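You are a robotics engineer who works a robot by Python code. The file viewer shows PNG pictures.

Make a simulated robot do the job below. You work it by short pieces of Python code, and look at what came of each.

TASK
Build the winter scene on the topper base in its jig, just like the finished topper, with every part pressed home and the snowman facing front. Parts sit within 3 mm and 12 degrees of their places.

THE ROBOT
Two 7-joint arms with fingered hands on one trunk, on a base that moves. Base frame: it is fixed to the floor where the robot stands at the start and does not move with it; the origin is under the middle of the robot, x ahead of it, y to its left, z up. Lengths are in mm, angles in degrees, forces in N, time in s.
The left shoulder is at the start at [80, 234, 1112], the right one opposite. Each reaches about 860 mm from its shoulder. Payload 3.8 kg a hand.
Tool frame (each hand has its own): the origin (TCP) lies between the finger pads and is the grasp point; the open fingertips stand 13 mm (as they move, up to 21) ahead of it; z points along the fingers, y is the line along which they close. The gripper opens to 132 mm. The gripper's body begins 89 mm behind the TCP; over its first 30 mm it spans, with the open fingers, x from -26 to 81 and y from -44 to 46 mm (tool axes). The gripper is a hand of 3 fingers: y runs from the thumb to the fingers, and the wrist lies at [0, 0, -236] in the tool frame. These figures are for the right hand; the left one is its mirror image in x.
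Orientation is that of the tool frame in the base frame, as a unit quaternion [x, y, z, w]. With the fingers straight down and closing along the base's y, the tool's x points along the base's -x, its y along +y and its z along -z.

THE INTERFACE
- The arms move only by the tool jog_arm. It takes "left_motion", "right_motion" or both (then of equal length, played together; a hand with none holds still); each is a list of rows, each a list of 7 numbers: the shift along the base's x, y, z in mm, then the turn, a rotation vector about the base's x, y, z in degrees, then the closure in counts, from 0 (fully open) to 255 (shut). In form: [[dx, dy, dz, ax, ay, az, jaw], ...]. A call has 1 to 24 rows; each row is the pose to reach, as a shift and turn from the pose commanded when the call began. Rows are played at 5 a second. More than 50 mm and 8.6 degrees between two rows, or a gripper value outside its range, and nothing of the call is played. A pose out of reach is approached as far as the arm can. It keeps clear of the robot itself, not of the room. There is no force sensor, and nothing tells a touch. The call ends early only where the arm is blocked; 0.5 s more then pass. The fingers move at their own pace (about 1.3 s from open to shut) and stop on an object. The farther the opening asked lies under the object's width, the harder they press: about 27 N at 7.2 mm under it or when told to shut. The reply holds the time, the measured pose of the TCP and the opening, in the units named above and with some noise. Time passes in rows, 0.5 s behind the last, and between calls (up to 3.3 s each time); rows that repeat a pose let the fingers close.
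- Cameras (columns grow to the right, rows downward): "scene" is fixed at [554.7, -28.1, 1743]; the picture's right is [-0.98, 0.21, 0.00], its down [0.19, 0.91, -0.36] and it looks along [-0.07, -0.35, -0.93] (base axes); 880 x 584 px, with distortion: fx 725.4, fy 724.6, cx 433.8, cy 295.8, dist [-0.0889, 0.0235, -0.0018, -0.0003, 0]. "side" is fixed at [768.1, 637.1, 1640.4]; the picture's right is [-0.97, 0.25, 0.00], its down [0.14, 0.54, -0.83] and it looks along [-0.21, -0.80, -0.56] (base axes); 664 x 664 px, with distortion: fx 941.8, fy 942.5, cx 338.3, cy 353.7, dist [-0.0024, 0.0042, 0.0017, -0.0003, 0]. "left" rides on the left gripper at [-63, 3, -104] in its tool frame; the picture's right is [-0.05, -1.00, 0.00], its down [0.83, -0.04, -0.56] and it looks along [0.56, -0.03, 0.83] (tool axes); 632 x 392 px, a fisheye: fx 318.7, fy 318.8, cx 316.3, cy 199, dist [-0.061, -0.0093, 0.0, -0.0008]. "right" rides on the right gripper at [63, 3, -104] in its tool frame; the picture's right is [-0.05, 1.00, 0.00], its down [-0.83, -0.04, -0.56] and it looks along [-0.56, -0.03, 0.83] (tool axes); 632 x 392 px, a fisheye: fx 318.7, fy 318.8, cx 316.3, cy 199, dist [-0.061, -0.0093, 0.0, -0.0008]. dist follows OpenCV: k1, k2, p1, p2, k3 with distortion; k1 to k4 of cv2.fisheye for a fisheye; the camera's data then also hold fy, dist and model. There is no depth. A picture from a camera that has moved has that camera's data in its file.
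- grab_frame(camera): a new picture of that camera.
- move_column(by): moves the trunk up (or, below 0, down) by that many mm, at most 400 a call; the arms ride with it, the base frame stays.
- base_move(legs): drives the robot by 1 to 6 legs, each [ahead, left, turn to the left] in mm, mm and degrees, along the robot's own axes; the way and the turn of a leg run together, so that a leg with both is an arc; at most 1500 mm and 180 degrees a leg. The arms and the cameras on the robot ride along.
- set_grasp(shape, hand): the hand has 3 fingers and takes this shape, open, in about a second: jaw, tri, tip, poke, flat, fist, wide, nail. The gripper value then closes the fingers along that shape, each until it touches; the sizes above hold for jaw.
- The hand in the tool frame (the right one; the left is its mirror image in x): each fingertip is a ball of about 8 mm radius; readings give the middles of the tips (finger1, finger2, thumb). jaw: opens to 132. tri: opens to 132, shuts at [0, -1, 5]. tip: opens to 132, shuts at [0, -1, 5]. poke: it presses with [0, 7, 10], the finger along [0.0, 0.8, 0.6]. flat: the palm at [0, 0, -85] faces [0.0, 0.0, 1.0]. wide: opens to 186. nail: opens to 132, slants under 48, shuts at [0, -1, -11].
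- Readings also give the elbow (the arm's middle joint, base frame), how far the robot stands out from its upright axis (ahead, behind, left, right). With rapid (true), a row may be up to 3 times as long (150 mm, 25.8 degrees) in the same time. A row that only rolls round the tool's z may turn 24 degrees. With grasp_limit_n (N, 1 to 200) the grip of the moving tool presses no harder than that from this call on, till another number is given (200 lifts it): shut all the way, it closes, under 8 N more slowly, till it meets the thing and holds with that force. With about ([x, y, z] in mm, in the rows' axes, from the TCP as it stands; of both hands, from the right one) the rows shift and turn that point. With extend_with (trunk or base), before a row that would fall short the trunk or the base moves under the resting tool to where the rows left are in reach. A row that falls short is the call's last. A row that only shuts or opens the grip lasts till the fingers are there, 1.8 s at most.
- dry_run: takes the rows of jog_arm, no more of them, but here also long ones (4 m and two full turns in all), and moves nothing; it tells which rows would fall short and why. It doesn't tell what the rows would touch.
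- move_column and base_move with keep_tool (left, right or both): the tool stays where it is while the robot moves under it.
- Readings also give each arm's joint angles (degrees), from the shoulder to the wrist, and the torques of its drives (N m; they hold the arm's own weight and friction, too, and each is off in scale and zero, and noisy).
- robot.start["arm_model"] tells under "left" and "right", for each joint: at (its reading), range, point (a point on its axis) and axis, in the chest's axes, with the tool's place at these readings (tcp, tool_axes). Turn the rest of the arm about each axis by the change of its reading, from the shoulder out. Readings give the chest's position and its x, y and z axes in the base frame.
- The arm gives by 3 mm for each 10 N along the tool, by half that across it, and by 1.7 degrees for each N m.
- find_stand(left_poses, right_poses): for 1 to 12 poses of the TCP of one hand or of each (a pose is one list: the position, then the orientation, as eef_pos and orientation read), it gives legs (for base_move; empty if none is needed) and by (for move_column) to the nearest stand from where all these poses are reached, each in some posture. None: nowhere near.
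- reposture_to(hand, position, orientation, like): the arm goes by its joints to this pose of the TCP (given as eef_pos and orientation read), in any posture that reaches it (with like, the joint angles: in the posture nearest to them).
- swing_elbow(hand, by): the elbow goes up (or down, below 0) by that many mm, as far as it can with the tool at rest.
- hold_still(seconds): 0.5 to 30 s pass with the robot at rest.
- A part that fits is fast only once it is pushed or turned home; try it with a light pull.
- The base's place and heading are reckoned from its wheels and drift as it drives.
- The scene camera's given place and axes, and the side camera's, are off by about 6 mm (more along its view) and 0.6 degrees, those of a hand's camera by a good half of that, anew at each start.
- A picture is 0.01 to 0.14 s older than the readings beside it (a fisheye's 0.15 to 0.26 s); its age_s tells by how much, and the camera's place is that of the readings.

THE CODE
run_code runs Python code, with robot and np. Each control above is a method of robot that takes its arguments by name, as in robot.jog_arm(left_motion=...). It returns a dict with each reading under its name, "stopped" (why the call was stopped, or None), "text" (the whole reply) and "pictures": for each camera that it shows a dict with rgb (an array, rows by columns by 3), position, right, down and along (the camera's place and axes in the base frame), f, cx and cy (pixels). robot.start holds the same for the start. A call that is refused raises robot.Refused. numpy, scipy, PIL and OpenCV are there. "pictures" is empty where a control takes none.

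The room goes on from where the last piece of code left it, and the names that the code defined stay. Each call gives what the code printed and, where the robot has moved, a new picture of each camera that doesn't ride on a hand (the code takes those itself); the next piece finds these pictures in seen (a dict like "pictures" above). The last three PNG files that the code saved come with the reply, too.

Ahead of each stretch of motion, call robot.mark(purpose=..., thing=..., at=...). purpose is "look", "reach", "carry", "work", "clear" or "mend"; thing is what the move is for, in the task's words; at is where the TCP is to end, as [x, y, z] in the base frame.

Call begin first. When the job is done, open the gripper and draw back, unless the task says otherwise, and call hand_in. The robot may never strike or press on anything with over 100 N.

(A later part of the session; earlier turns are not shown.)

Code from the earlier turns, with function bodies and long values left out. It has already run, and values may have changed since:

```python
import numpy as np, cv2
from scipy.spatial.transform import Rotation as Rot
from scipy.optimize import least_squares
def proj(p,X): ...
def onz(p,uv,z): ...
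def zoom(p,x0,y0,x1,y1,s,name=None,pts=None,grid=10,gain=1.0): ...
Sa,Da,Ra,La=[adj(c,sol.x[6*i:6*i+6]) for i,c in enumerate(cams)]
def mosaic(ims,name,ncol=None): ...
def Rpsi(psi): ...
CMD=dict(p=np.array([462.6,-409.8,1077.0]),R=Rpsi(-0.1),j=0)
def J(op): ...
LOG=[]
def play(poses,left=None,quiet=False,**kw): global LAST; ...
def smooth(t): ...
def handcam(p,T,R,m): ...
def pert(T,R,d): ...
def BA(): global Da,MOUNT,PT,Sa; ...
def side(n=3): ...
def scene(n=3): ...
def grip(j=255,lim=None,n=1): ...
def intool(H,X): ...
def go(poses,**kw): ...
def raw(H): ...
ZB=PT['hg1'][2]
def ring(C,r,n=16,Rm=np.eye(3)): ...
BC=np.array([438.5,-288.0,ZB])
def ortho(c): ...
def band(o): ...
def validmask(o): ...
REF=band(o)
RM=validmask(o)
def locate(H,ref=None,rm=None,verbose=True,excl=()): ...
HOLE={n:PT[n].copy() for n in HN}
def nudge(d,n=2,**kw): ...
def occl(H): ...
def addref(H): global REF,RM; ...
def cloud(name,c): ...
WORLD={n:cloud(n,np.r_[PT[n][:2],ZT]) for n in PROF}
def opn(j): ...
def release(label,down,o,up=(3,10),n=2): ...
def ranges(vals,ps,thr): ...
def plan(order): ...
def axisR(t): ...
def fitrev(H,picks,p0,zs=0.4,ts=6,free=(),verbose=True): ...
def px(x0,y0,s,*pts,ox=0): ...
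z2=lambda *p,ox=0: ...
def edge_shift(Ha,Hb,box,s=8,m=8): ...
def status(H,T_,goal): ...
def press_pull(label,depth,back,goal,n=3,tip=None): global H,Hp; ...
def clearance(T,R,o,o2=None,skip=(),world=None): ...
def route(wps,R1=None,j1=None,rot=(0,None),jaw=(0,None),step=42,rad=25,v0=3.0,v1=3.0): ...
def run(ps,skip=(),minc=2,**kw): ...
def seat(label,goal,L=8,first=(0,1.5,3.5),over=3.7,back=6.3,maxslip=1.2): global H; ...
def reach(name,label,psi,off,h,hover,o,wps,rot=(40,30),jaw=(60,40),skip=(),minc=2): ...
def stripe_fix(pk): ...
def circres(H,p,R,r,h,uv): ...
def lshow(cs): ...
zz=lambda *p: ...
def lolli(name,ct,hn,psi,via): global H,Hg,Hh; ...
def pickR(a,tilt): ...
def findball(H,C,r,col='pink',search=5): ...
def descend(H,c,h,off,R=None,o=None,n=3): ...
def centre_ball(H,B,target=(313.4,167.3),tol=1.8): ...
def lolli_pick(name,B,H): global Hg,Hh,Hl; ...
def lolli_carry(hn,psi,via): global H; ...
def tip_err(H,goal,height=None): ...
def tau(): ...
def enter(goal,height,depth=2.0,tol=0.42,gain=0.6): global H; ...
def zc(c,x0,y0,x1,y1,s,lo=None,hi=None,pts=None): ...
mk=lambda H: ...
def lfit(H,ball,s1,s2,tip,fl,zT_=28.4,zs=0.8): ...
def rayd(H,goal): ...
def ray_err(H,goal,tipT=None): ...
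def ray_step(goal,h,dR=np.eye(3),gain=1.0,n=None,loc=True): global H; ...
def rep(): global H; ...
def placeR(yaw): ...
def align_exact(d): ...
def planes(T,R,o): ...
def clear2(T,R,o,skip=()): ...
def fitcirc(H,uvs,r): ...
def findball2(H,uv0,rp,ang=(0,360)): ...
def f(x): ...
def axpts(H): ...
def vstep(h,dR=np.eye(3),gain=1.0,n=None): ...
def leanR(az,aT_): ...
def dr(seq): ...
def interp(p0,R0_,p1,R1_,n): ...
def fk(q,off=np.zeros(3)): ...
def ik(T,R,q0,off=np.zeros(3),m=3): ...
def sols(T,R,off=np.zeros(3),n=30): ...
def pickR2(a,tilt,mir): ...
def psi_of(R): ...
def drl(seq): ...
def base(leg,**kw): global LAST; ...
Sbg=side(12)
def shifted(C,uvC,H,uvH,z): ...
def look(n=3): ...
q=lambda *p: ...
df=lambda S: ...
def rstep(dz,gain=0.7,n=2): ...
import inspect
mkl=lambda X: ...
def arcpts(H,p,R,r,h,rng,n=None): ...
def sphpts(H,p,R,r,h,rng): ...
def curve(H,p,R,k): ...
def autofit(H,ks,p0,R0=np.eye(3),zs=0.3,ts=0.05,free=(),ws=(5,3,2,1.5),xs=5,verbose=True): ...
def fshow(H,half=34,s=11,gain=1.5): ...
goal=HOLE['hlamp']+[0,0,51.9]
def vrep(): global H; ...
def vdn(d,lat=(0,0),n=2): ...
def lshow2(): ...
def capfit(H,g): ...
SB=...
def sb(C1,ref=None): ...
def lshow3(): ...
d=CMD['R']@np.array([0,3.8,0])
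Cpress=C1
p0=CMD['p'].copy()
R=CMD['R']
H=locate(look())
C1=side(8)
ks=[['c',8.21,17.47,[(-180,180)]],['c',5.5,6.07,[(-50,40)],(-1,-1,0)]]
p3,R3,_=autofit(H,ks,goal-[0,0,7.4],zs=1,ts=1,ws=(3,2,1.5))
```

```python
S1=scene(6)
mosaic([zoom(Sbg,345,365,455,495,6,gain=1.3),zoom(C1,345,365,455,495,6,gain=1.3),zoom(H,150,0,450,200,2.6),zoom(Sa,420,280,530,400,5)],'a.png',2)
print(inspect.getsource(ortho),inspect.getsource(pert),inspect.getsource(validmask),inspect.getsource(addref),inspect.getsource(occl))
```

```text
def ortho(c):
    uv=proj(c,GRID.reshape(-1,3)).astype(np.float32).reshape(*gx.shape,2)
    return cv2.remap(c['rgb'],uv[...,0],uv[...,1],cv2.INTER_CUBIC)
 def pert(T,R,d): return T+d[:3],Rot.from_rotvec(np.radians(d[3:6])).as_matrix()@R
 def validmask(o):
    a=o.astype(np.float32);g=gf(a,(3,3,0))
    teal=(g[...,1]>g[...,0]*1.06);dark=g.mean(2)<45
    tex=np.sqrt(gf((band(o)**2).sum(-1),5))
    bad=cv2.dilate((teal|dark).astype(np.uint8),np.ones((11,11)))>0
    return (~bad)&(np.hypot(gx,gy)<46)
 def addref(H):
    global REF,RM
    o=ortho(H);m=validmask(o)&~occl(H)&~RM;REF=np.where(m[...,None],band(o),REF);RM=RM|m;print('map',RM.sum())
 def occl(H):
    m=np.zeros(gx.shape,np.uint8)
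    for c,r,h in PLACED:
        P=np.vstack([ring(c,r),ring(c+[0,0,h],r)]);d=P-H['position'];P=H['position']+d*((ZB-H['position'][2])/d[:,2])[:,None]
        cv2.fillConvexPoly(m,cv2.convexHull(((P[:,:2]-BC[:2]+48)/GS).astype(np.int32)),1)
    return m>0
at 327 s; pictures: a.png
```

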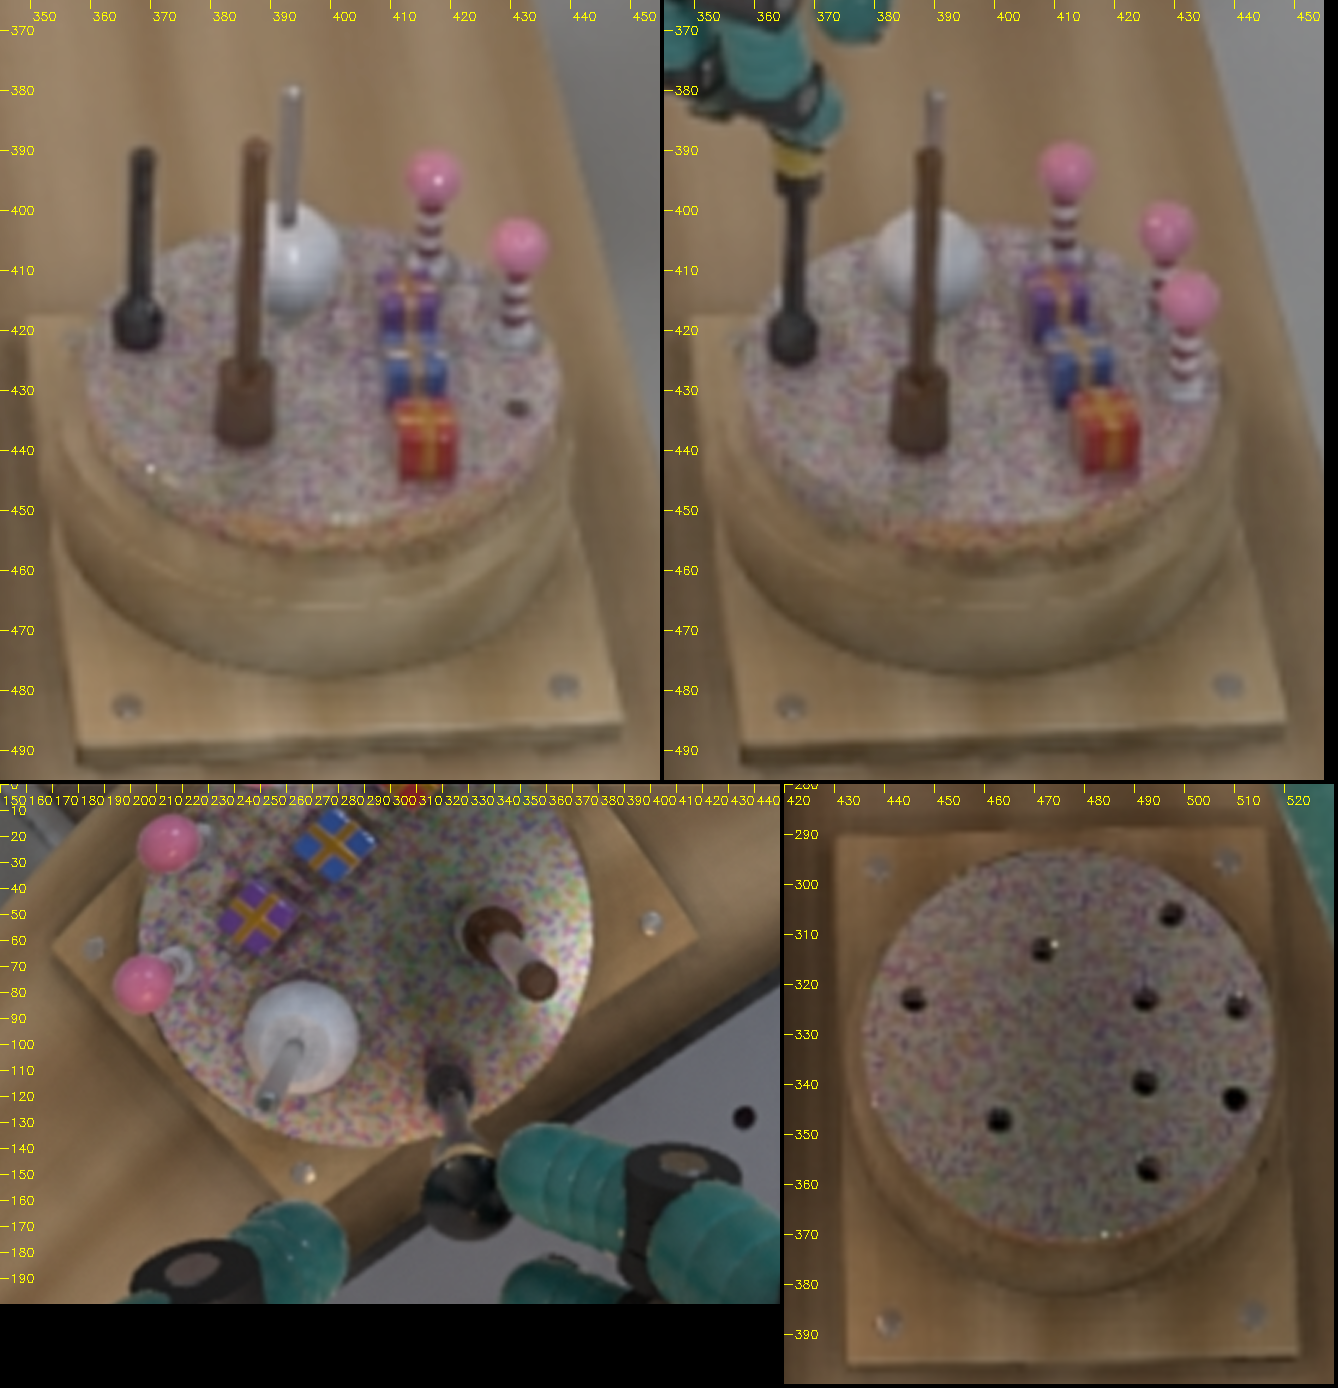

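```python
def locy(H,yaws=(0,),verbose=True):
    """locate with a start turn of the base about its centre"""
    best=None
    for y in yaws:
        Rz=Rot.from_euler('z',-y,degrees=True).as_matrix();G=dict(H);T0,R0_=H.get('Tr',H['T']),H.get('Rr',H['R']);B=np.r_[BC[:2],0]
        G['Tr'],G['Rr']=B+Rz@(T0+DL-B),Rz@R0_
        o=ortho(handcam(G,G['Tr'],G['Rr'],MOUNT));m=RM&validmask(o);b=np.clip(band(o),-.08,.08);rf=np.clip(REF,-.08,.08)*m[...,None]
        s=sum(cv2.matchTemplate(np.pad(b[...,k],10).astype(np.float32),rf[...,k].astype(np.float32),cv2.TM_CCORR) for k in range(2)).max()
        if best is None or s>best[0]:best=(s,y,G)
    c=locate(best[2],verbose=verbose);c['Tr'],c['Rr']=T0,R0_
    c['yaw']=-np.degrees(Rot.from_matrix(c['R']@R0_.T).as_rotvec()[2])
    if verbose: print('base yaw',round(c['yaw'],2))
    return c
DL=np.array([-1.,2.,0]);print(BC)
Hr=look(5);H=locy(Hr,range(3,13))
X=onz(H,np.array([329.5,158.5]),goal[2]+10)[0]-[0,0,17.47]
p3,R3,_=autofit(H,[['c',8.21,17.47,[(-180,30),(120,180)]],['c',5.5,6.07,[(-50,30)],(-1,-1,0)]],X,zs=0.05,ts=0.5,ws=(2,1.5));print(p3-goal)
mosaic([zoom(H,270,90,390,210,6.6,gain=1.6,pts=proj(H,np.vstack([ring(goal+[0,0,10],8.2,12),ring(HOLE['hlamp'],5.8,10)])))]+fshow(H),'a.png')
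```

```text
[ 438.5       -288.         848.0573286]
locate [-0.25  0.24 -0.9   0.07  0.05 -0.02] px 20677 ncc 0.88
base yaw 8.02
base [ 478.98 -315.61  892.5 ] axis [ 0.006 -0.002  1.   ] rms 0.54  tool [-0.27  6.7  39.03]
[ 1.47854789 -1.28976073 -7.46702917]
at 327 s; pictures: none, as the robot has not moved
```

```python
FE=dict(foot=(HOLE['hlamp']+[0,0,4],(361,412,375,426)),trunkfoot=(HOLE['htree']+[0,0,7],(379,427,392,442)),red=(HOLE['hg3']+[0,0,7],(410,432,422,447)),l1=(HOLE['hl1']+[0,0,26.6],(411,389,423,400)),l2=(HOLE['hl2']+[0,0,26.6],(425,400,437,411)),snowtop=(HOLE['hsnow']+[0,0,58],(389,377,398,386)),trunktop=(HOLE['htree']+[0,0,77],(383,386,391,394)))
def col_shift(Ca,Cb,box,m=7,s=8):
    x0,y0,x1,y1=box;g=lambda im:cv2.resize(np.log(im.astype(np.float32)+10),None,fx=s,fy=s,interpolation=cv2.INTER_CUBIC)
    cc=cv2.matchTemplate(g(Cb['rgb'][y0-m:y1+m,x0-m:x1+m]),g(Ca['rgb'][y0:y1,x0:x1]),cv2.TM_CCOEFF_NORMED);iy,ix=np.unravel_index(cc.argmax(),cc.shape)
    return np.array([ix/s-m,iy/s-m])
def basefit(C_,use=('trunkfoot','red','l1','l2'),ref=None):
    ref=Sbg if ref is None else ref
    sh={k:col_shift(ref,C_,b) for k,(X,b) in FE.items()}
    def pr(x,k):
        X=FE[k][0];Y=BC+Rot.from_euler('z',x[2],degrees=True).as_matrix()@(X-BC)+[x[0],x[1],0];return (proj(Da,Y)-proj(Da,X))[0]
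    s=least_squares(lambda x:np.concatenate([pr(x,k)-sh[k] for k in use]),np.zeros(3))
    print('dx,dy,yaw vs Sbg',s.x.round(2),{k:(sh[k]-pr(s.x,k)).round(2).tolist() for k in FE});return s.x
basefit(Cpress);basefit(C1);basefit(side(10))
print(proj(Da,HOLE['hlamp']+[0,0,51.9])-proj(Da,HOLE['hlamp']))
```

```text
dx,dy,yaw vs Sbg [ 0.9  -0.1   1.35] {'foot': [-0.1, 0.21], 'trunkfoot': [-0.01, -0.05], 'red': [-0.04, 0.02], 'l1': [-0.1, 0.17], 'l2': [0.15, -0.13], 'snowtop': [0.19, -1.55], 'trunktop': [-0.25, 0.08]}
dx,dy,yaw vs Sbg [ 0.07 -0.13  8.98] {'foot': [-0.15, -0.87], 'trunkfoot': [-0.25, -0.21], 'red': [0.26, 0.05], 'l1': [-0.04, 0.37], 'l2': [0.02, -0.2], 'snowtop': [0.11, -0.51], 'trunktop': [-0.57, -0.16]}
dx,dy,yaw vs Sbg [ 0.07 -0.13  8.98] {'foot': [-0.15, -0.87], 'trunkfoot': [-0.25, -0.21], 'red': [0.26, 0.05], 'l1': [-0.04, 0.37], 'l2': [0.02, -0.2], 'snowtop': [0.11, -0.51], 'trunktop': [-0.57, -0.29]}
[[  0.71295708 -30.78683185]]
at 327 s; pictures: none, as the robot has not moved
```

```python
H=locy(look(6),(8,))
pf,_,_=autofit(H,[['c',5.5,0,[(-80,80)],(1,1,1)]],HOLE['hlamp'],zs=0.01,ws=(2,1.5));print(pf-HOLE['hlamp'])
a=fshow(H,20,16)
C1=side(10)
mosaic(a+[zc(c,352,382,392,432,12) for c in(Sbg,Cpress,C1)],'b.png',3)
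```

```text
locate [-0.19  0.3  -0.91  0.02  0.08 -0.02] px 20654 ncc 0.88
base yaw 8.02
base [ 478.   -314.96  848.07] axis [-0.  0.  1.] rms 0.35  tool [-0.37  4.55 83.4 ]
[ 4.97479033e-01 -6.38945965e-01 -1.10755382e-05]
at 327 s; pictures: b.png
```

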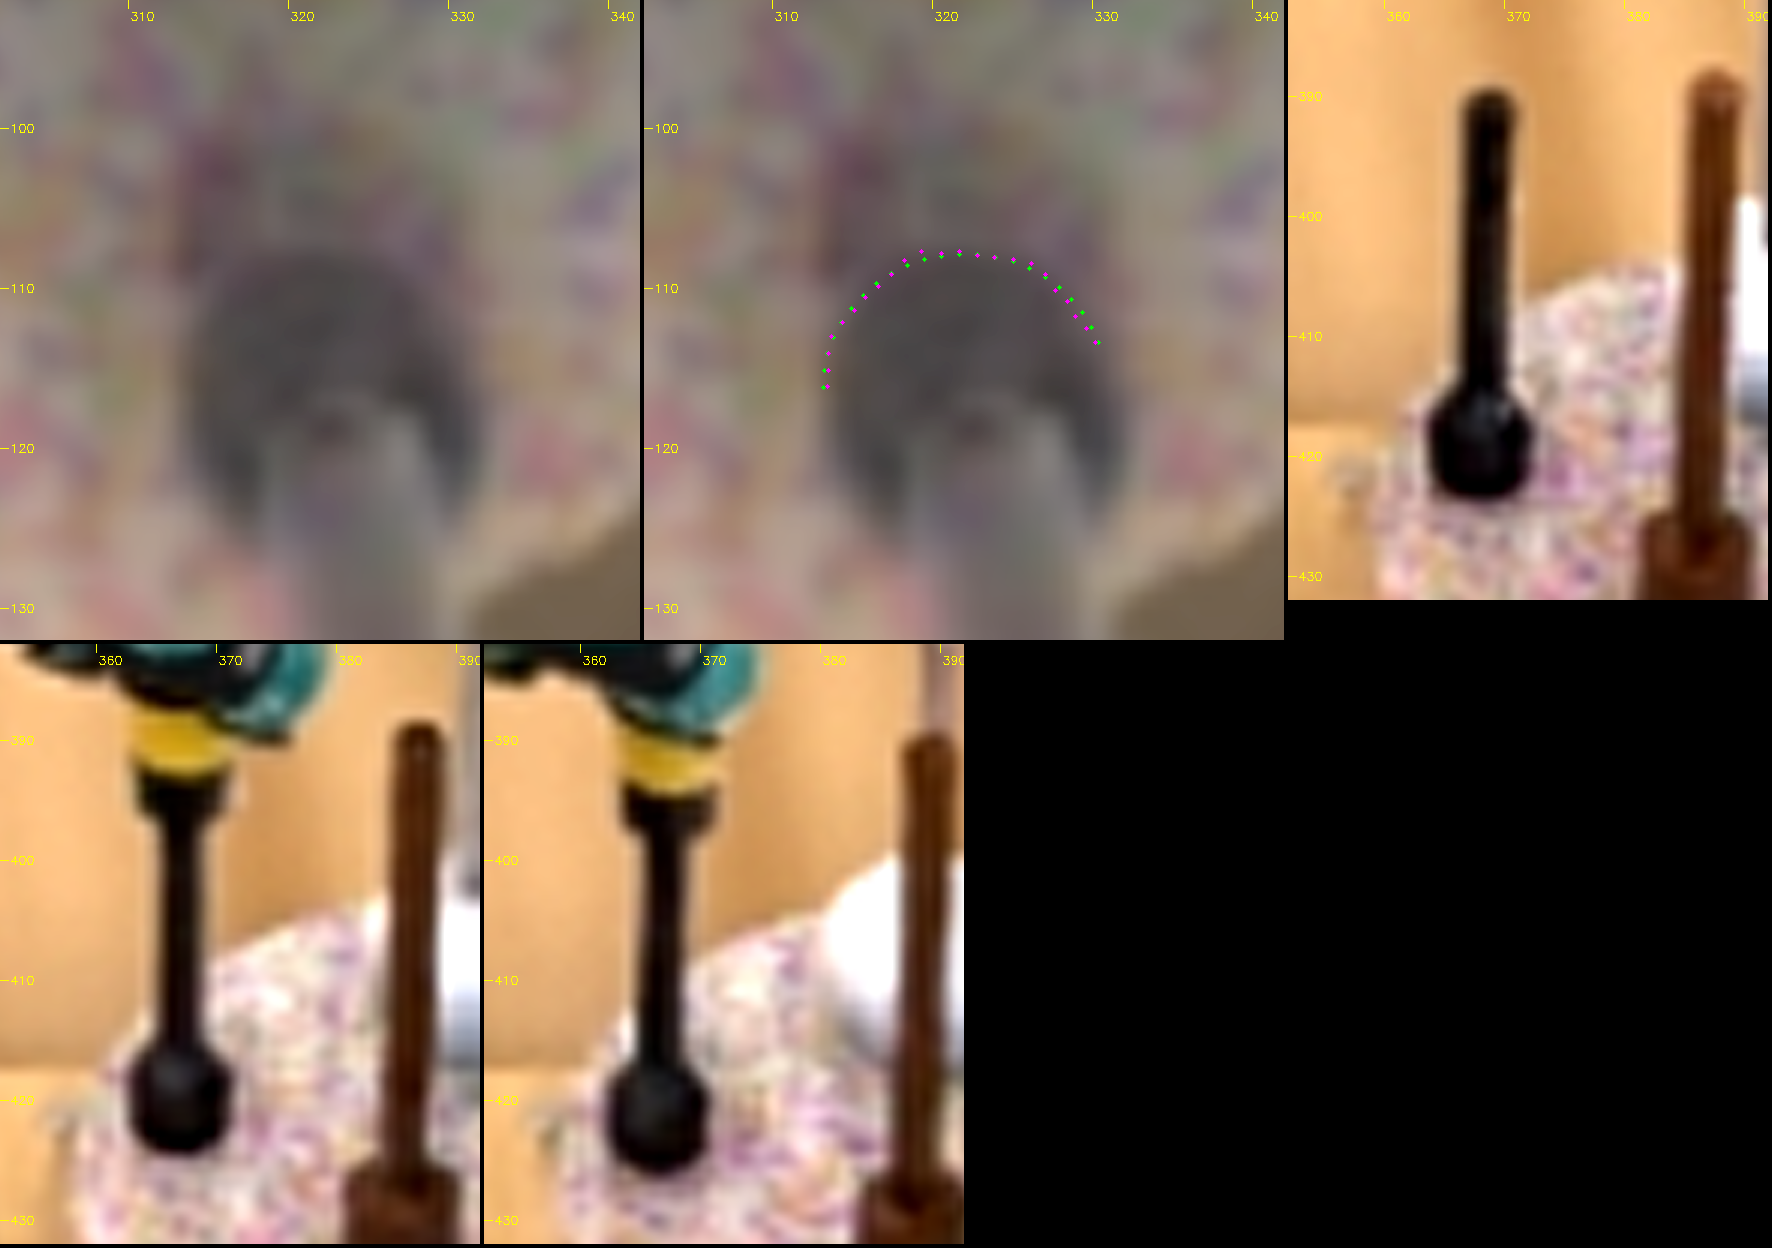

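```python
for c,r in LOG:
    if np.hypot(*(c['p'][:2]-HOLE['hlamp'][:2]))<15 and c['p'][2]<880: print(r['time_s'],c['p'].round(1),round(psi_of(c['R']),1),round(c['j']),r['right_eef_pos'],r['right_opening'],r['right_fingertips'],r['right_joint torques'][0],r['right_joint torques'][2])
ONB=['purple','red','blue','trunk','sball','post','lA','lB','lC']
def turned(y):
    Rz=Rot.from_euler('z',y,degrees=True).as_matrix();return {k:((P-BC)@Rz.T+BC if P[:,0].mean()<510 and k!='tumbler' else P) for k,P in WORLD.items()}
WORLD['lhead']=cloud('lhead',HOLE['hlamp']+[0,0,49])
out=[]
for psi in range(-120,181,15):
    R=Rpsi(psi);T=HOLE['hlamp']+[0,0,15]-R@np.array([6,1,0])
    out.append((psi,clearance(T,R,17,skip=('post',)),clearance(T,R,5,-4,skip=('post',))))
for o in out: print(o)
mosaic([zc(Da,200,425,240,465,14),zc(Sbg,355,405,381,431,22)],'a.png')
```

```text
111.8 [ 482.2 -317.2  875.1] -30 255 [481.3, -318.1, 874.5] 3.5 [[11.3, 12.1, 5.0], [-12.3, 3.3, 2.8], [0.7, -8.5, 4.4]] 14.92 -6.02
112.9 [ 480.9 -316.6  868.9] -30 255 [480.6, -317.3, 868.3] 3.0 [[11.3, 12.1, 5.0], [-12.3, 3.3, 2.8], [-0.6, -9.7, 3.9]] 14.45 -6.43
114.0 [ 480.9 -316.6  859.7] -30 255 [481.9, -315.5, 864.5] 3.2 [[11.3, 10.7, 5.2], [-12.3, 3.3, 2.8], [-0.6, -9.7, 3.9]] 11.27 -3.62
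114.9 [ 480.9 -316.6  866. ] -30 255 [479.8, -316.3, 867.2] 2.7 [[11.3, 10.7, 5.2], [-12.3, 3.3, 2.8], [0.2, -8.2, 4.2]] 14.99 -6.34
116.9 [ 480.9 -316.6  876. ] -30 216 [480.3, -317.6, 875.2] 21.9 [[12.7, 19.8, 4.7], [-12.1, 17.8, 5.2], [-1.4, -19.3, 4.6]] 14.0 -6.0
(-120, (-2.4, 'sball'), (-0.1, 'sball'))
(-105, (-6.3, 'sball'), (-2.8, 'sball'))
(-90, (-9.4, 'sball'), (-9.5, 'sball'))
(-75, (-3.8, 'sball'), (-2.6, 'sball'))
(-60, (1.6, 'sball'), (3.8, 'sball'))
(-45, (7.1, 'sball'), (8.8, 'sball'))
(-30, (10.7, 'trunk'), (11.1, 'trunk'))
(-15, (5.1, 'trunk'), (5.3, 'trunk'))
(0, (-4.2, 'trunk'), (-4.6, 'trunk'))
(15, (-9.6, 'trunk'), (-9.6, 'trunk'))
(30, (-0.8, 'trunk'), (-1.5, 'trunk'))
(45, (-8.7, 'trunk'), (-10.0, 'trunk'))
(60, (-5.7, 'trunk'), (-4.8, 'trunk'))
(75, (-6.8, 'sball'), (-4.9, 'sball'))
(90, (-8.7, 'sball'), (-8.4, 'sball'))
(105, (-5.6, 'sball'), (-3.5, 'sball'))
(120, (-7.5, 'sball'), (-5.3, 'sball'))
(135, (-8.7, 'sball'), (-7.7, 'sball'))
(150, (-6.5, 'sball'), (-6.1, 'sball'))
(165, (-5.6, 'sball'), (-4.4, 'sball'))
(180, (-4.3, 'trunk'), (-5.2, 'trunk'))
at 327 s; pictures: a.png
```

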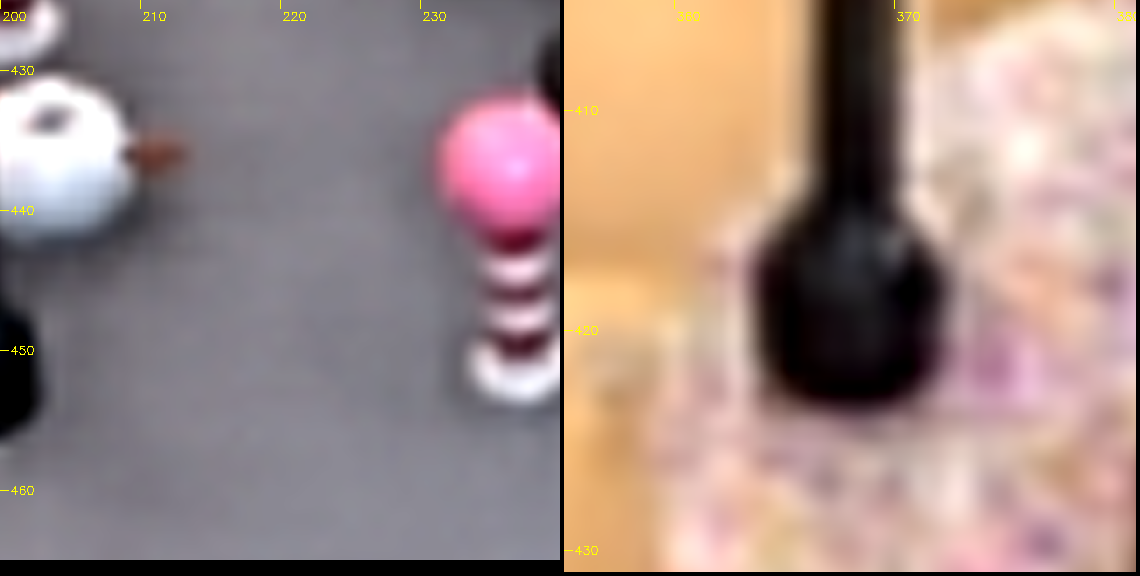

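```python
for c,r in LOG:
    if 100<r['time_s']<118: print(r['time_s'],c['p'].round(1),round(psi_of(c['R']),1),round(c['j']),r['right_eef_pos'],r['right_opening'],r['right_fingertips'])
```

```text
104.3 [ 709.7 -341.6  844.6] 33 212 [709.1, -340.7, 845.2] 22.0 [[12.1, 18.9, 6.1], [-12.3, 19.0, 4.5], [0.0, -19.6, 4.4]]
105.4 [ 710.  -341.9  828.4] 33 212 [710.1, -341.3, 830.9] 22.8 [[11.5, 19.0, 5.8], [-12.3, 19.0, 4.5], [0.0, -19.6, 4.4]]
106.1 [ 710.  -341.9  828.4] 33 255 [710.3, -341.4, 831.0] 9.4 [[12.1, 13.7, 4.9], [-12.5, 13.8, 5.3], [0.4, -13.1, 4.1]]
107.3 [ 710.  -341.9  846.4] 33 255 [709.2, -342.4, 846.2] 4.6 [[11.3, 12.1, 5.0], [-12.3, 3.3, 2.8], [0.7, -8.9, 3.4]]
110.6 [ 482.1 -317.9  885.6] -30 255 [480.4, -318.5, 885.1] 3.5 [[11.3, 12.1, 5.0], [-12.3, 3.3, 2.8], [0.7, -8.5, 4.4]]
111.8 [ 482.2 -317.2  875.1] -30 255 [481.3, -318.1, 874.5] 3.5 [[11.3, 12.1, 5.0], [-12.3, 3.3, 2.8], [0.7, -8.5, 4.4]]
112.9 [ 480.9 -316.6  868.9] -30 255 [480.6, -317.3, 868.3] 3.0 [[11.3, 12.1, 5.0], [-12.3, 3.3, 2.8], [-0.6, -9.7, 3.9]]
114.0 [ 480.9 -316.6  859.7] -30 255 [481.9, -315.5, 864.5] 3.2 [[11.3, 10.7, 5.2], [-12.3, 3.3, 2.8], [-0.6, -9.7, 3.9]]
114.9 [ 480.9 -316.6  866. ] -30 255 [479.8, -316.3, 867.2] 2.7 [[11.3, 10.7, 5.2], [-12.3, 3.3, 2.8], [0.2, -8.2, 4.2]]
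116.9 [ 480.9 -316.6  876. ] -30 216 [480.3, -317.6, 875.2] 21.9 [[12.7, 19.8, 4.7], [-12.1, 17.8, 5.2], [-1.4, -19.3, 4.6]]
at 327 s; pictures: none, as the robot has not moved
```

```python
def wcmd(H,Tb,Rb):
    Rz=Rot.from_euler('z',H.get('yaw',0),degrees=True).as_matrix()
    return H['cmd']['p']+Rz@(Tb-H['T']),Rz@Rb@H['R'].T@Rz.T@H['cmd']['R']
Rb=Rpsi(-32);Tb=HOLE['hlamp']+[0,0,21]-Rb@np.array([5.8,1.0,0])
pc,Rc=wcmd(H,Tb,Rb);pc[2]=ZB+21;Rc=Rpsi(-24);print(pc,CMD['p'])
robot.mark(purpose="mend",thing="lamp post",at=(pc-[0,0,2]).round(1).tolist())
p0=CMD['p'].copy();R0=CMD['R'];rv=Rot.from_matrix(Rc@R0.T).as_rotvec();ps=[]
for f,z,o in((.3,933,26),(.65,932,28),(.95,929,28),(1,922,28),(1,912,28),(1,901,26),(1,890,22),(1,881,20),(1,874,19),(1,pc[2],19)):
    ps.append((np.r_[(p0+(pc-p0)*f)[:2],z],Rot.from_rotvec(rv*f).as_matrix()@R0,J(o)))
Wt=turned(8);sh=np.array([-1.,2.,0])
print([clearance(p+sh,R,opn(j),world=Wt) for p,R,j in ps])
```

```text
[ 487.35722482 -314.07636154  869.0573286 ] [ 478.89874161 -318.18712822  931.5       ]
[(10.5, 'lhead'), (10.7, 'lhead'), (9.1, 'lhead'), (5.7, 'lhead'), (6.1, 'lhead'), (7.0, 'lhead'), (7.8, 'post'), (6.9, 'post'), (6.4, 'post'), (4.7, 'post')]
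at 327 s; pictures: none, as the robot has not moved
```

```python
go(ps)
H=locy(look(),(8,));C1=side(8);basefit(C1,use=('red','l1','l2'))
print(intool(H,HOLE['hlamp']+[0,0,2]),H['T'][2]-ZB,H['Tr'][2]-ZB)
ksp=[['c',5.5,0,[(-80,80)],(1,1,1)]]
pf,_,_=autofit(H,ksp,HOLE['hlamp']+[0,0,2],zs=0.01,ws=(2,1.5));print(pf-HOLE['hlamp'])
mosaic(fshow(H,45,9),'a.png')
```

```text
t 329.1 stop None pos [488.7, -303.3, 869.1] err [ 1.3 10.8  0. ] rot [-0.06  0.25 -0.01] open 18.8
   tips [[12.3, 16.4, 4.9], [-12.0, 16.9, 5.5], [-0.3, -17.9, 3.9]] elbow [415.3, -13.7, 1150.1] q [132.3, -11.9, 118.0, 122.4, 87.1, 81.4, 32.7] tau [15.15, 2.5, -6.06, 0.83, 0.09, -0.14, -0.11]
locate [-0.34  0.11  2.06 -0.04  0.11  0.02] px 16430 ncc 0.88
base yaw 7.98
dx,dy,yaw vs Sbg [-0.34 -0.49  9.38] {'foot': [2.42, 2.57], 'trunkfoot': [-0.7, -0.05], 'red': [-0.07, 0.35], 'l1': [-0.26, -0.38], 'l2': [0.33, -0.01], 'snowtop': [0.04, -0.74], 'trunktop': [-1.04, 0.24]}
[[ 6.27679297  0.43632232 21.63300098]] 23.62318898420176 21.56378168579988
base [ 477.44 -314.2   850.07] axis [0. 0. 1.] rms 0.21  tool [ 6.4   0.51 21.63]
[-0.0629918   0.12250246  1.99999849]
at 329 s; pictures: scene, side, a.png
```

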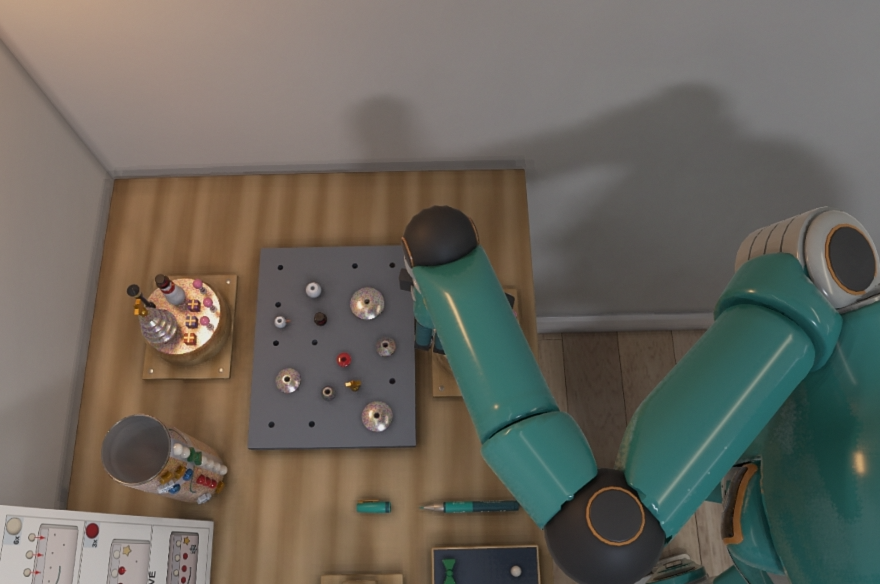

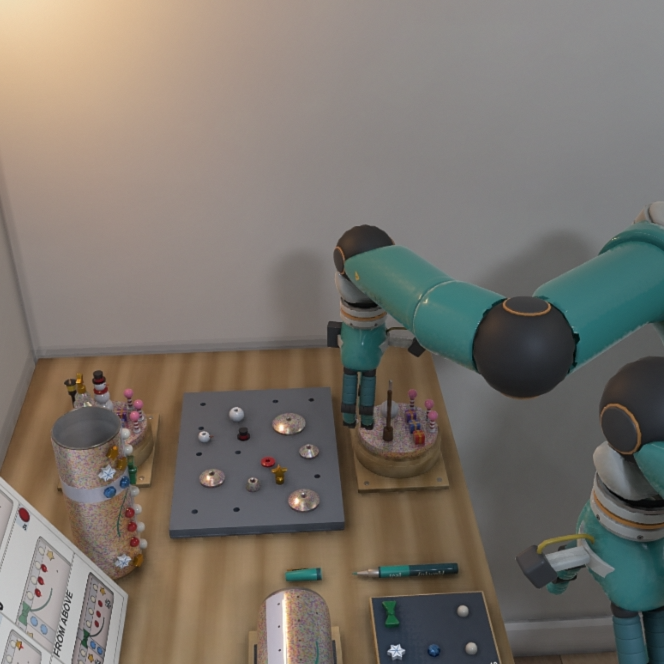

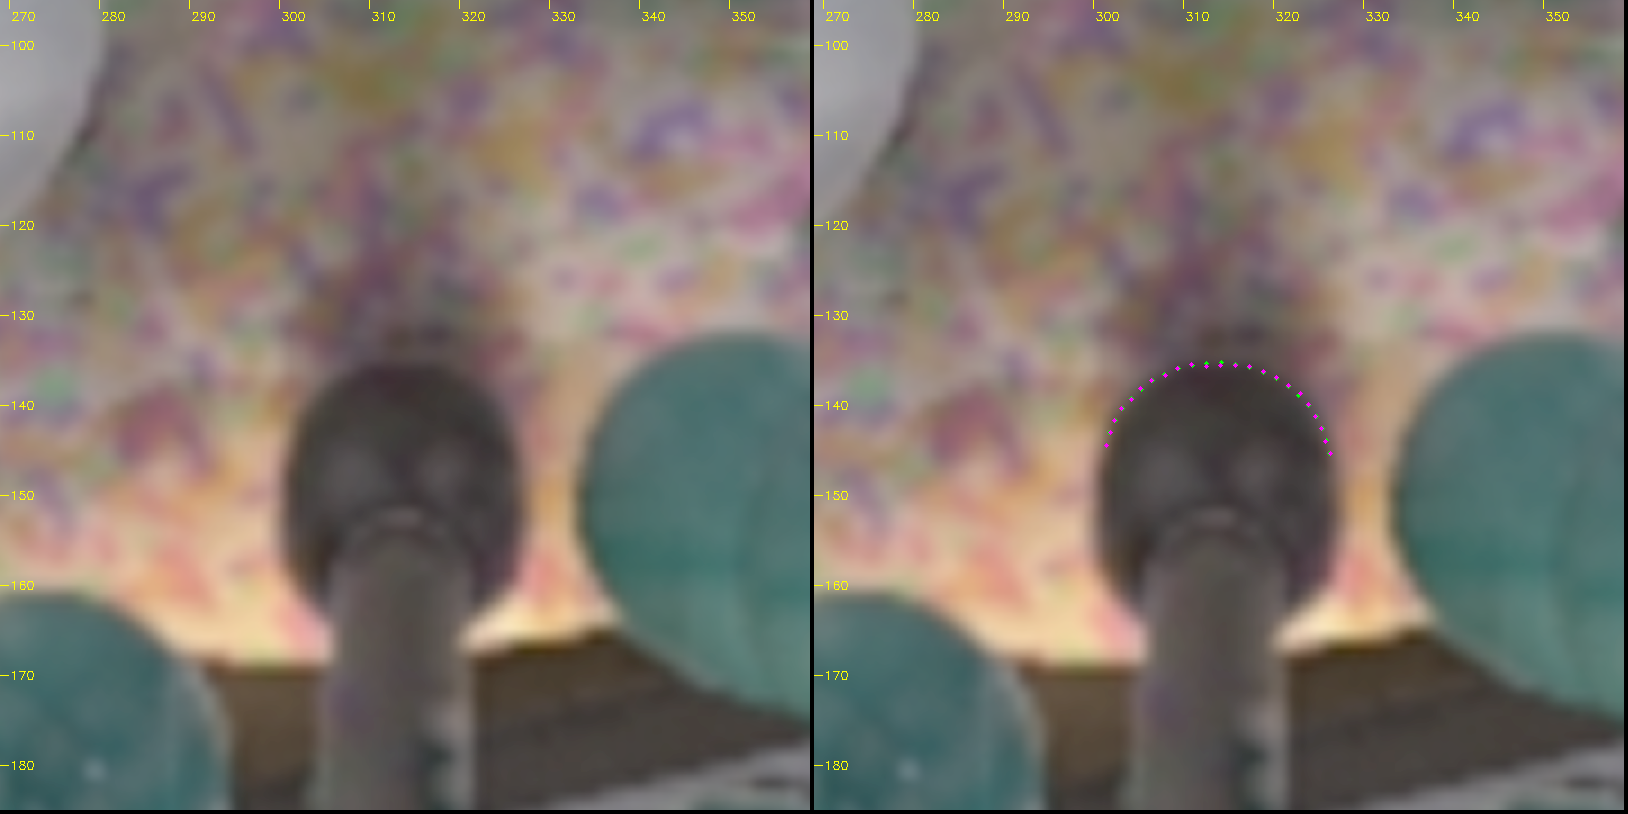

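```python
d=CMD['R']@np.array([0.3,-0.4,0]);d[2]=-2.0
play([(CMD['p']+d*.7,CMD['R'],J(17)),(CMD['p']+d,CMD['R'],J(16))],quiet=True);grip(255,5)
Hg=locy(look(),(8,));pf,_,_=autofit(Hg,[['c',5.5,0,[(-80,20)],(1,1,1)]],HOLE['hlamp']+[0,0,2],zs=0.01,ws=(2,1.5));print(pf-HOLE['hlamp'],Hg['Tr'][2]-ZB)
mosaic(fshow(Hg,45,9),'a.png')
```

```text
t 331.2 stop None pos [489.5, -303.4, 869.8] err [ 2.6 10.9  2.7] rot [-0.06  0.25 -0.01] open 0.0
   tips [[11.7, 8.4, 6.3], [-12.6, 2.9, 3.0], [-0.2, -8.8, 3.3]] elbow [414.8, -16.4, 1149.1] q [132.3, -12.0, 118.1, 122.4, 87.2, 81.3, 32.7] tau [14.66, 2.99, -5.49, 1.27, -0.07, -0.15, -0.06]
locate [-0.29  0.06 -1.23 -0.08  0.04  0.03] px 15763 ncc 0.88
base yaw 7.97
base [ 477.39 -314.05  850.07] axis [0. 0. 1.] rms 0.37  tool [ 6.67  0.1  17.53]
[-0.11773256  0.27388143  2.00000773] 20.7604046459262
at 331 s; pictures: scene, side, a.png
```

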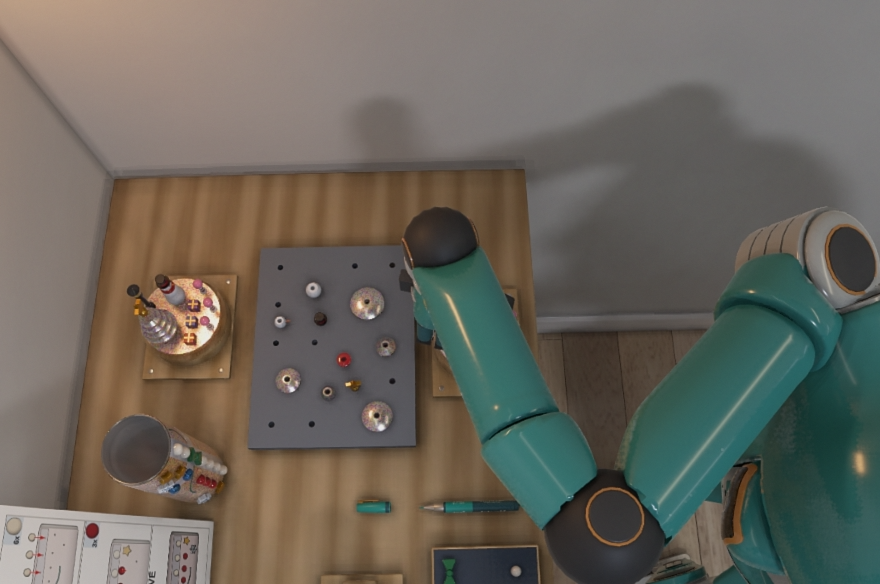

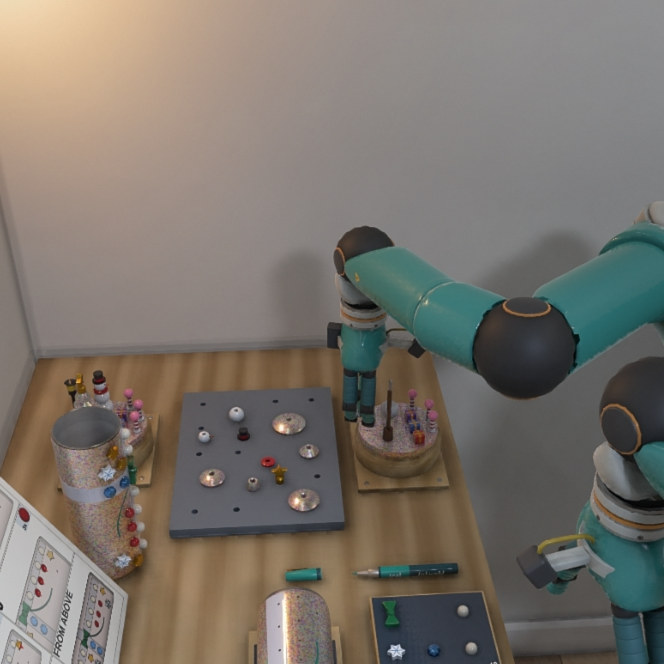

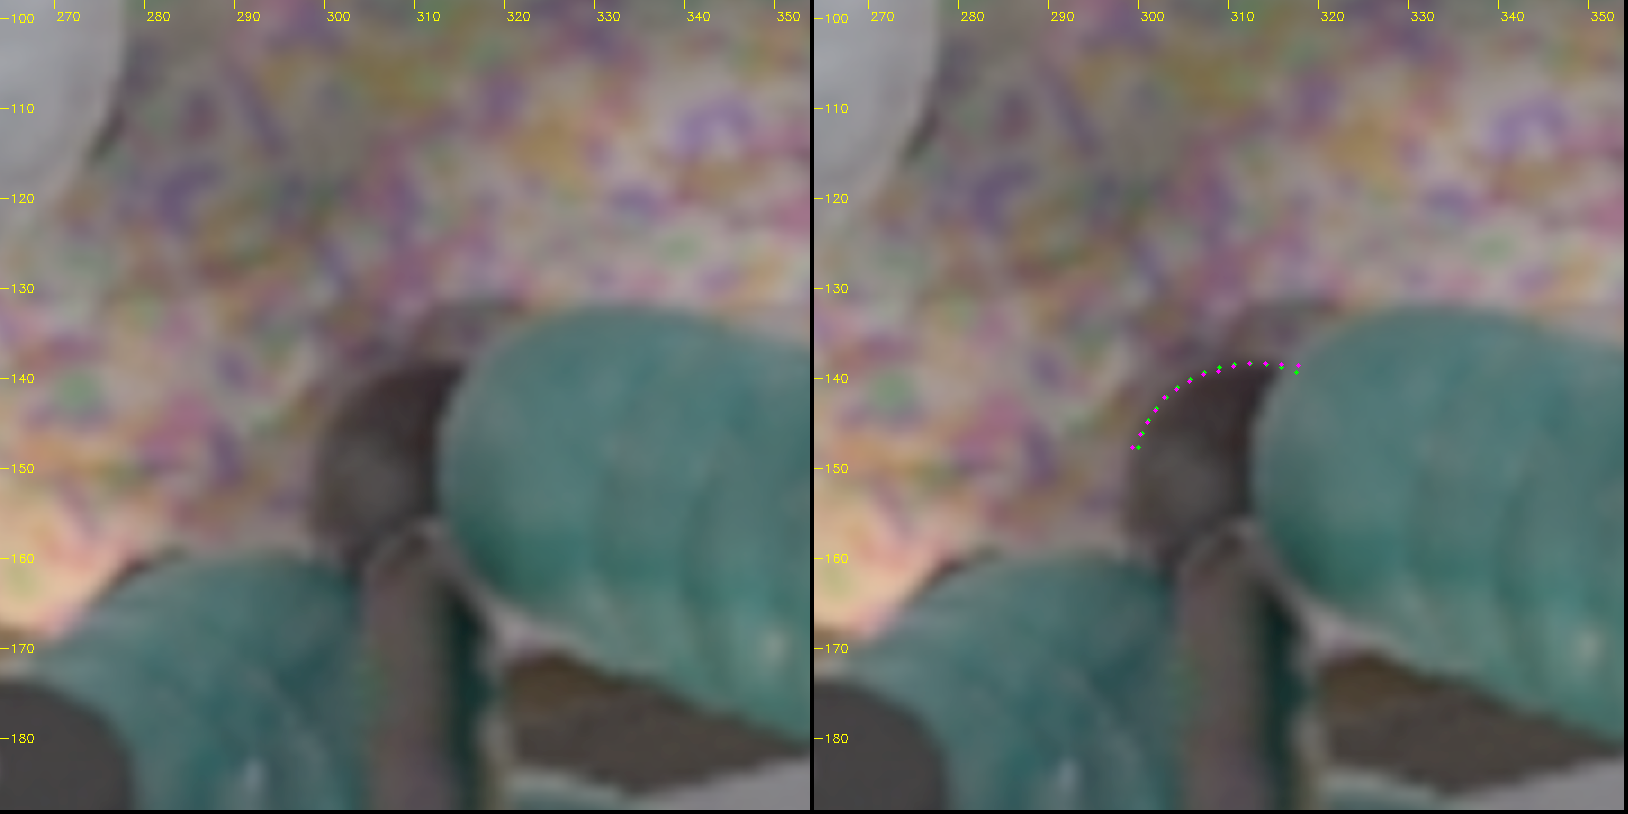

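```python
def swing(a,dz=0,n=5):
    p0=CMD['p'].copy();R0=CMD['R'];B=np.r_[BC[:2]-DL[:2],0];ps=[]
    for f in smooth(np.arange(1,n+1)/n):
        Rz=Rot.from_euler('z',a*f,degrees=True).as_matrix();ps.append((B+Rz@(p0-B)+[0,0,dz*min(1,2.5*f)],Rz@R0,CMD['j']))
    return play(ps)
swing(-8.0,1.8)
H=locy(look(),(-1,0,1,2,3));C1=side(8);basefit(C1,use=('red','l1','l2','trunktop'))
pf,_,_=autofit(H,[['c',5.5,0,[(-80,10)],(1,1,1)]],HOLE['hlamp']+[0,0,2],zs=0.01,ws=(2,1.5));print(pf-HOLE['hlamp'],H['Tr'][2]-ZB,edge_shift(Hg,H,(298,140,322,190)))
mosaic([zoom(h,270,110,370,290,5,gain=1.5) for h in(Hg,H)],'a.png')
```

```text
t 332.3 stop None pos [484.3, -310.8, 869.5] err [1.2 9.9 0.6] rot [0.32 0.27 0.2 ] open 0.0
   tips [[11.7, 8.4, 6.3], [-12.6, 2.9, 3.0], [-0.3, -8.3, 4.2]] elbow [419.7, -25.8, 1148.5] q [131.8, -10.9, 117.5, 122.8, 87.2, 81.7, 39.0] tau [13.63, 4.0, -6.2, 1.35, -0.02, -0.21, -0.11]
locate [-0.41  1.5  -0.68 -0.04  0.08 -0.34] px 16166 ncc 0.88
base yaw 2.34
dx,dy,yaw vs Sbg [ 0.15 -1.51  2.55] {'foot': [1.36, -0.64], 'trunkfoot': [-0.02, 0.24], 'red': [0.22, 0.09], 'l1': [-0.24, -0.45], 'l2': [0.43, 0.2], 'snowtop': [-0.06, 0.4], 'trunktop': [-0.4, 0.1]}
base [ 477.18 -314.09  850.07] axis [0. 0. 1.] rms 0.47  tool [ 5.74  1.17 19.  ]
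[-0.3296072   0.23119817  2.0000046 ] 21.677072218942953 (0.0, 0.0, 0.56)
at 332 s; pictures: scene, side, a.png
```

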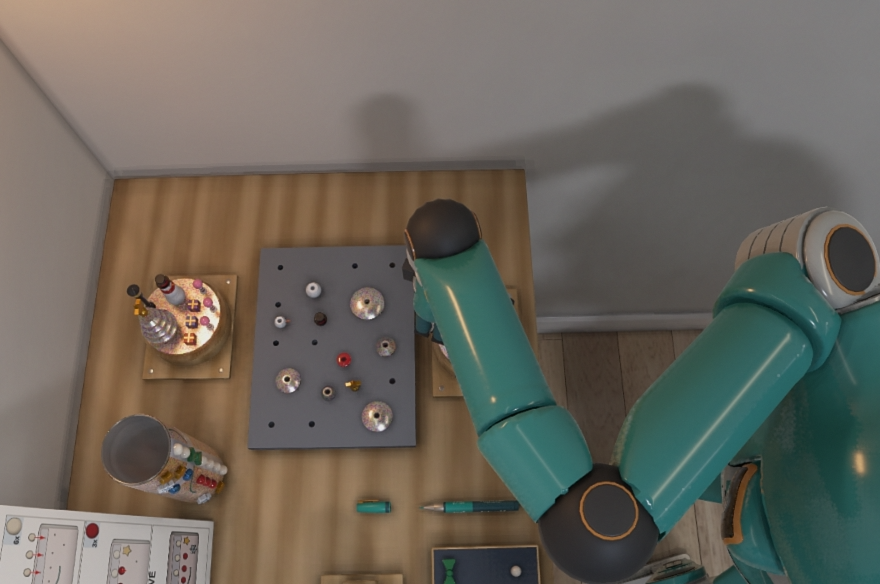

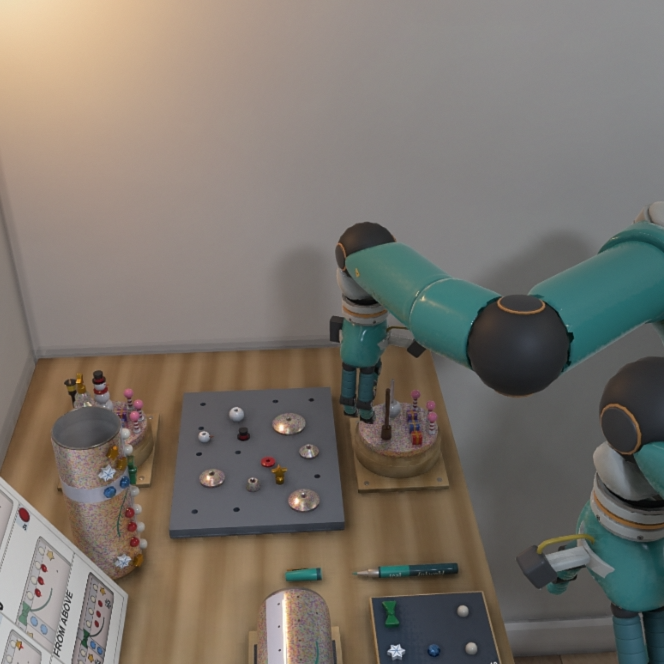

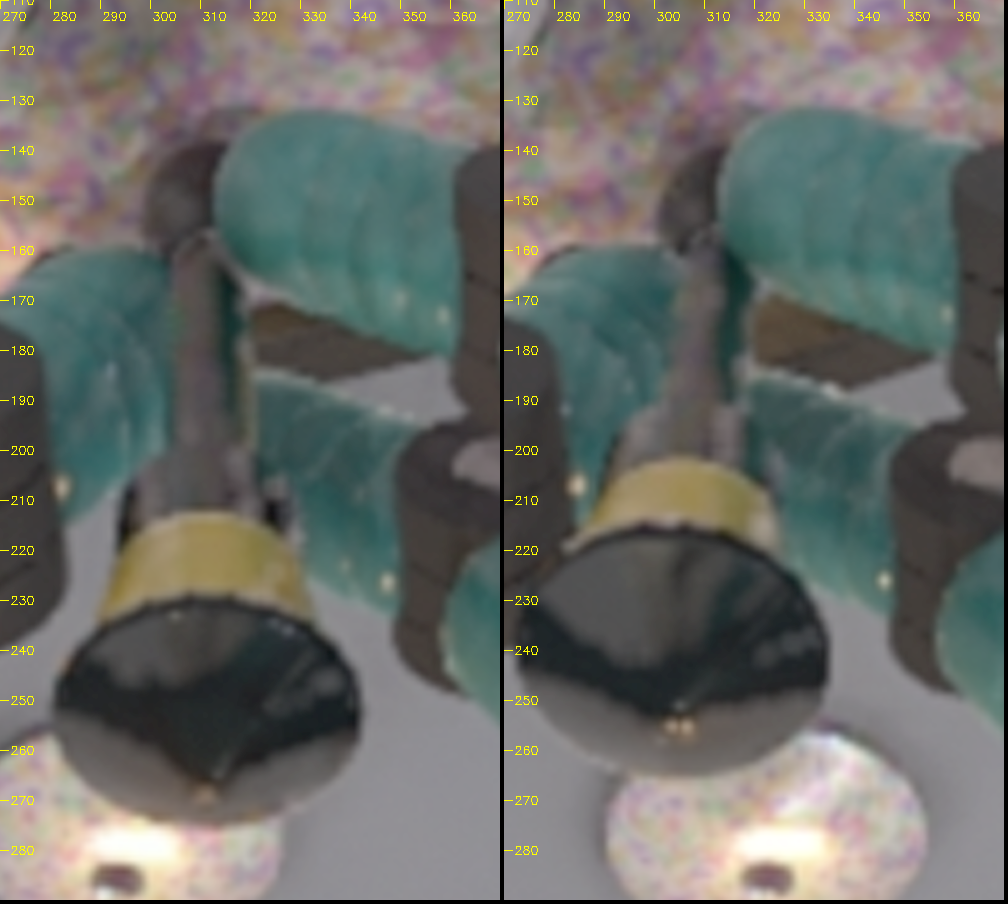

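```python
p0=CMD['p'].copy();R0=CMD['R'];B=np.r_[BC[:2]-DL[:2],0];Rz=Rot.from_euler('z',-1.4,degrees=True).as_matrix();p1=B+Rz@(p0-B)
robot.mark(purpose="mend",thing="lamp post",at=(p1+[0,0,12]).round(1).tolist())
play([(p1,Rz@R0,255)]+[(p1+(p0-p1)*f+[0,0,z],Rz@R0,255) for f,z in((0,1),(.5,3.5),(.8,6.5),(.9,9.5),(.9,12))])
H=locy(look(),(-1,0,1,2,3));C1=side(8);basefit(C1,use=('red','l1','l2','trunktop'))
mosaic([zoom(H,260,90,370,290,5,gain=1.5,pts=proj(H,ring(HOLE['hlamp'],3.25,8))),zoom(H,285,105,335,175,14,gain=1.7)],'a.png')
```

```text
t 334.0 stop None pos [482.9, -310.9, 881.1] err [-0.1  9.9  0.2] rot [0.03 0.11 0.05] open 0.0
   tips [[11.7, 8.4, 6.3], [-12.5, 2.8, 5.4], [-0.3, -8.3, 4.2]] elbow [416.1, -21.5, 1158.5] q [132.5, -10.7, 117.1, 122.8, 85.9, 82.0, 40.6] tau [14.58, 3.67, -6.33, 0.49, -0.03, 0.06, -0.08]
locate [-0.18  1.8  -1.02 -0.04  0.03  0.17] px 17304 ncc 0.88
base yaw -1.17
dx,dy,yaw vs Sbg [ 0.24 -1.32 -0.86] {'foot': [1.53, -4.88], 'trunkfoot': [0.03, 0.24], 'red': [0.05, -0.03], 'l1': [-0.12, -0.11], 'l2': [0.28, 0.03], 'snowtop': [0.38, 0.24], 'trunktop': [-0.19, 0.09]}
at 334 s; pictures: scene, side, a.png
```

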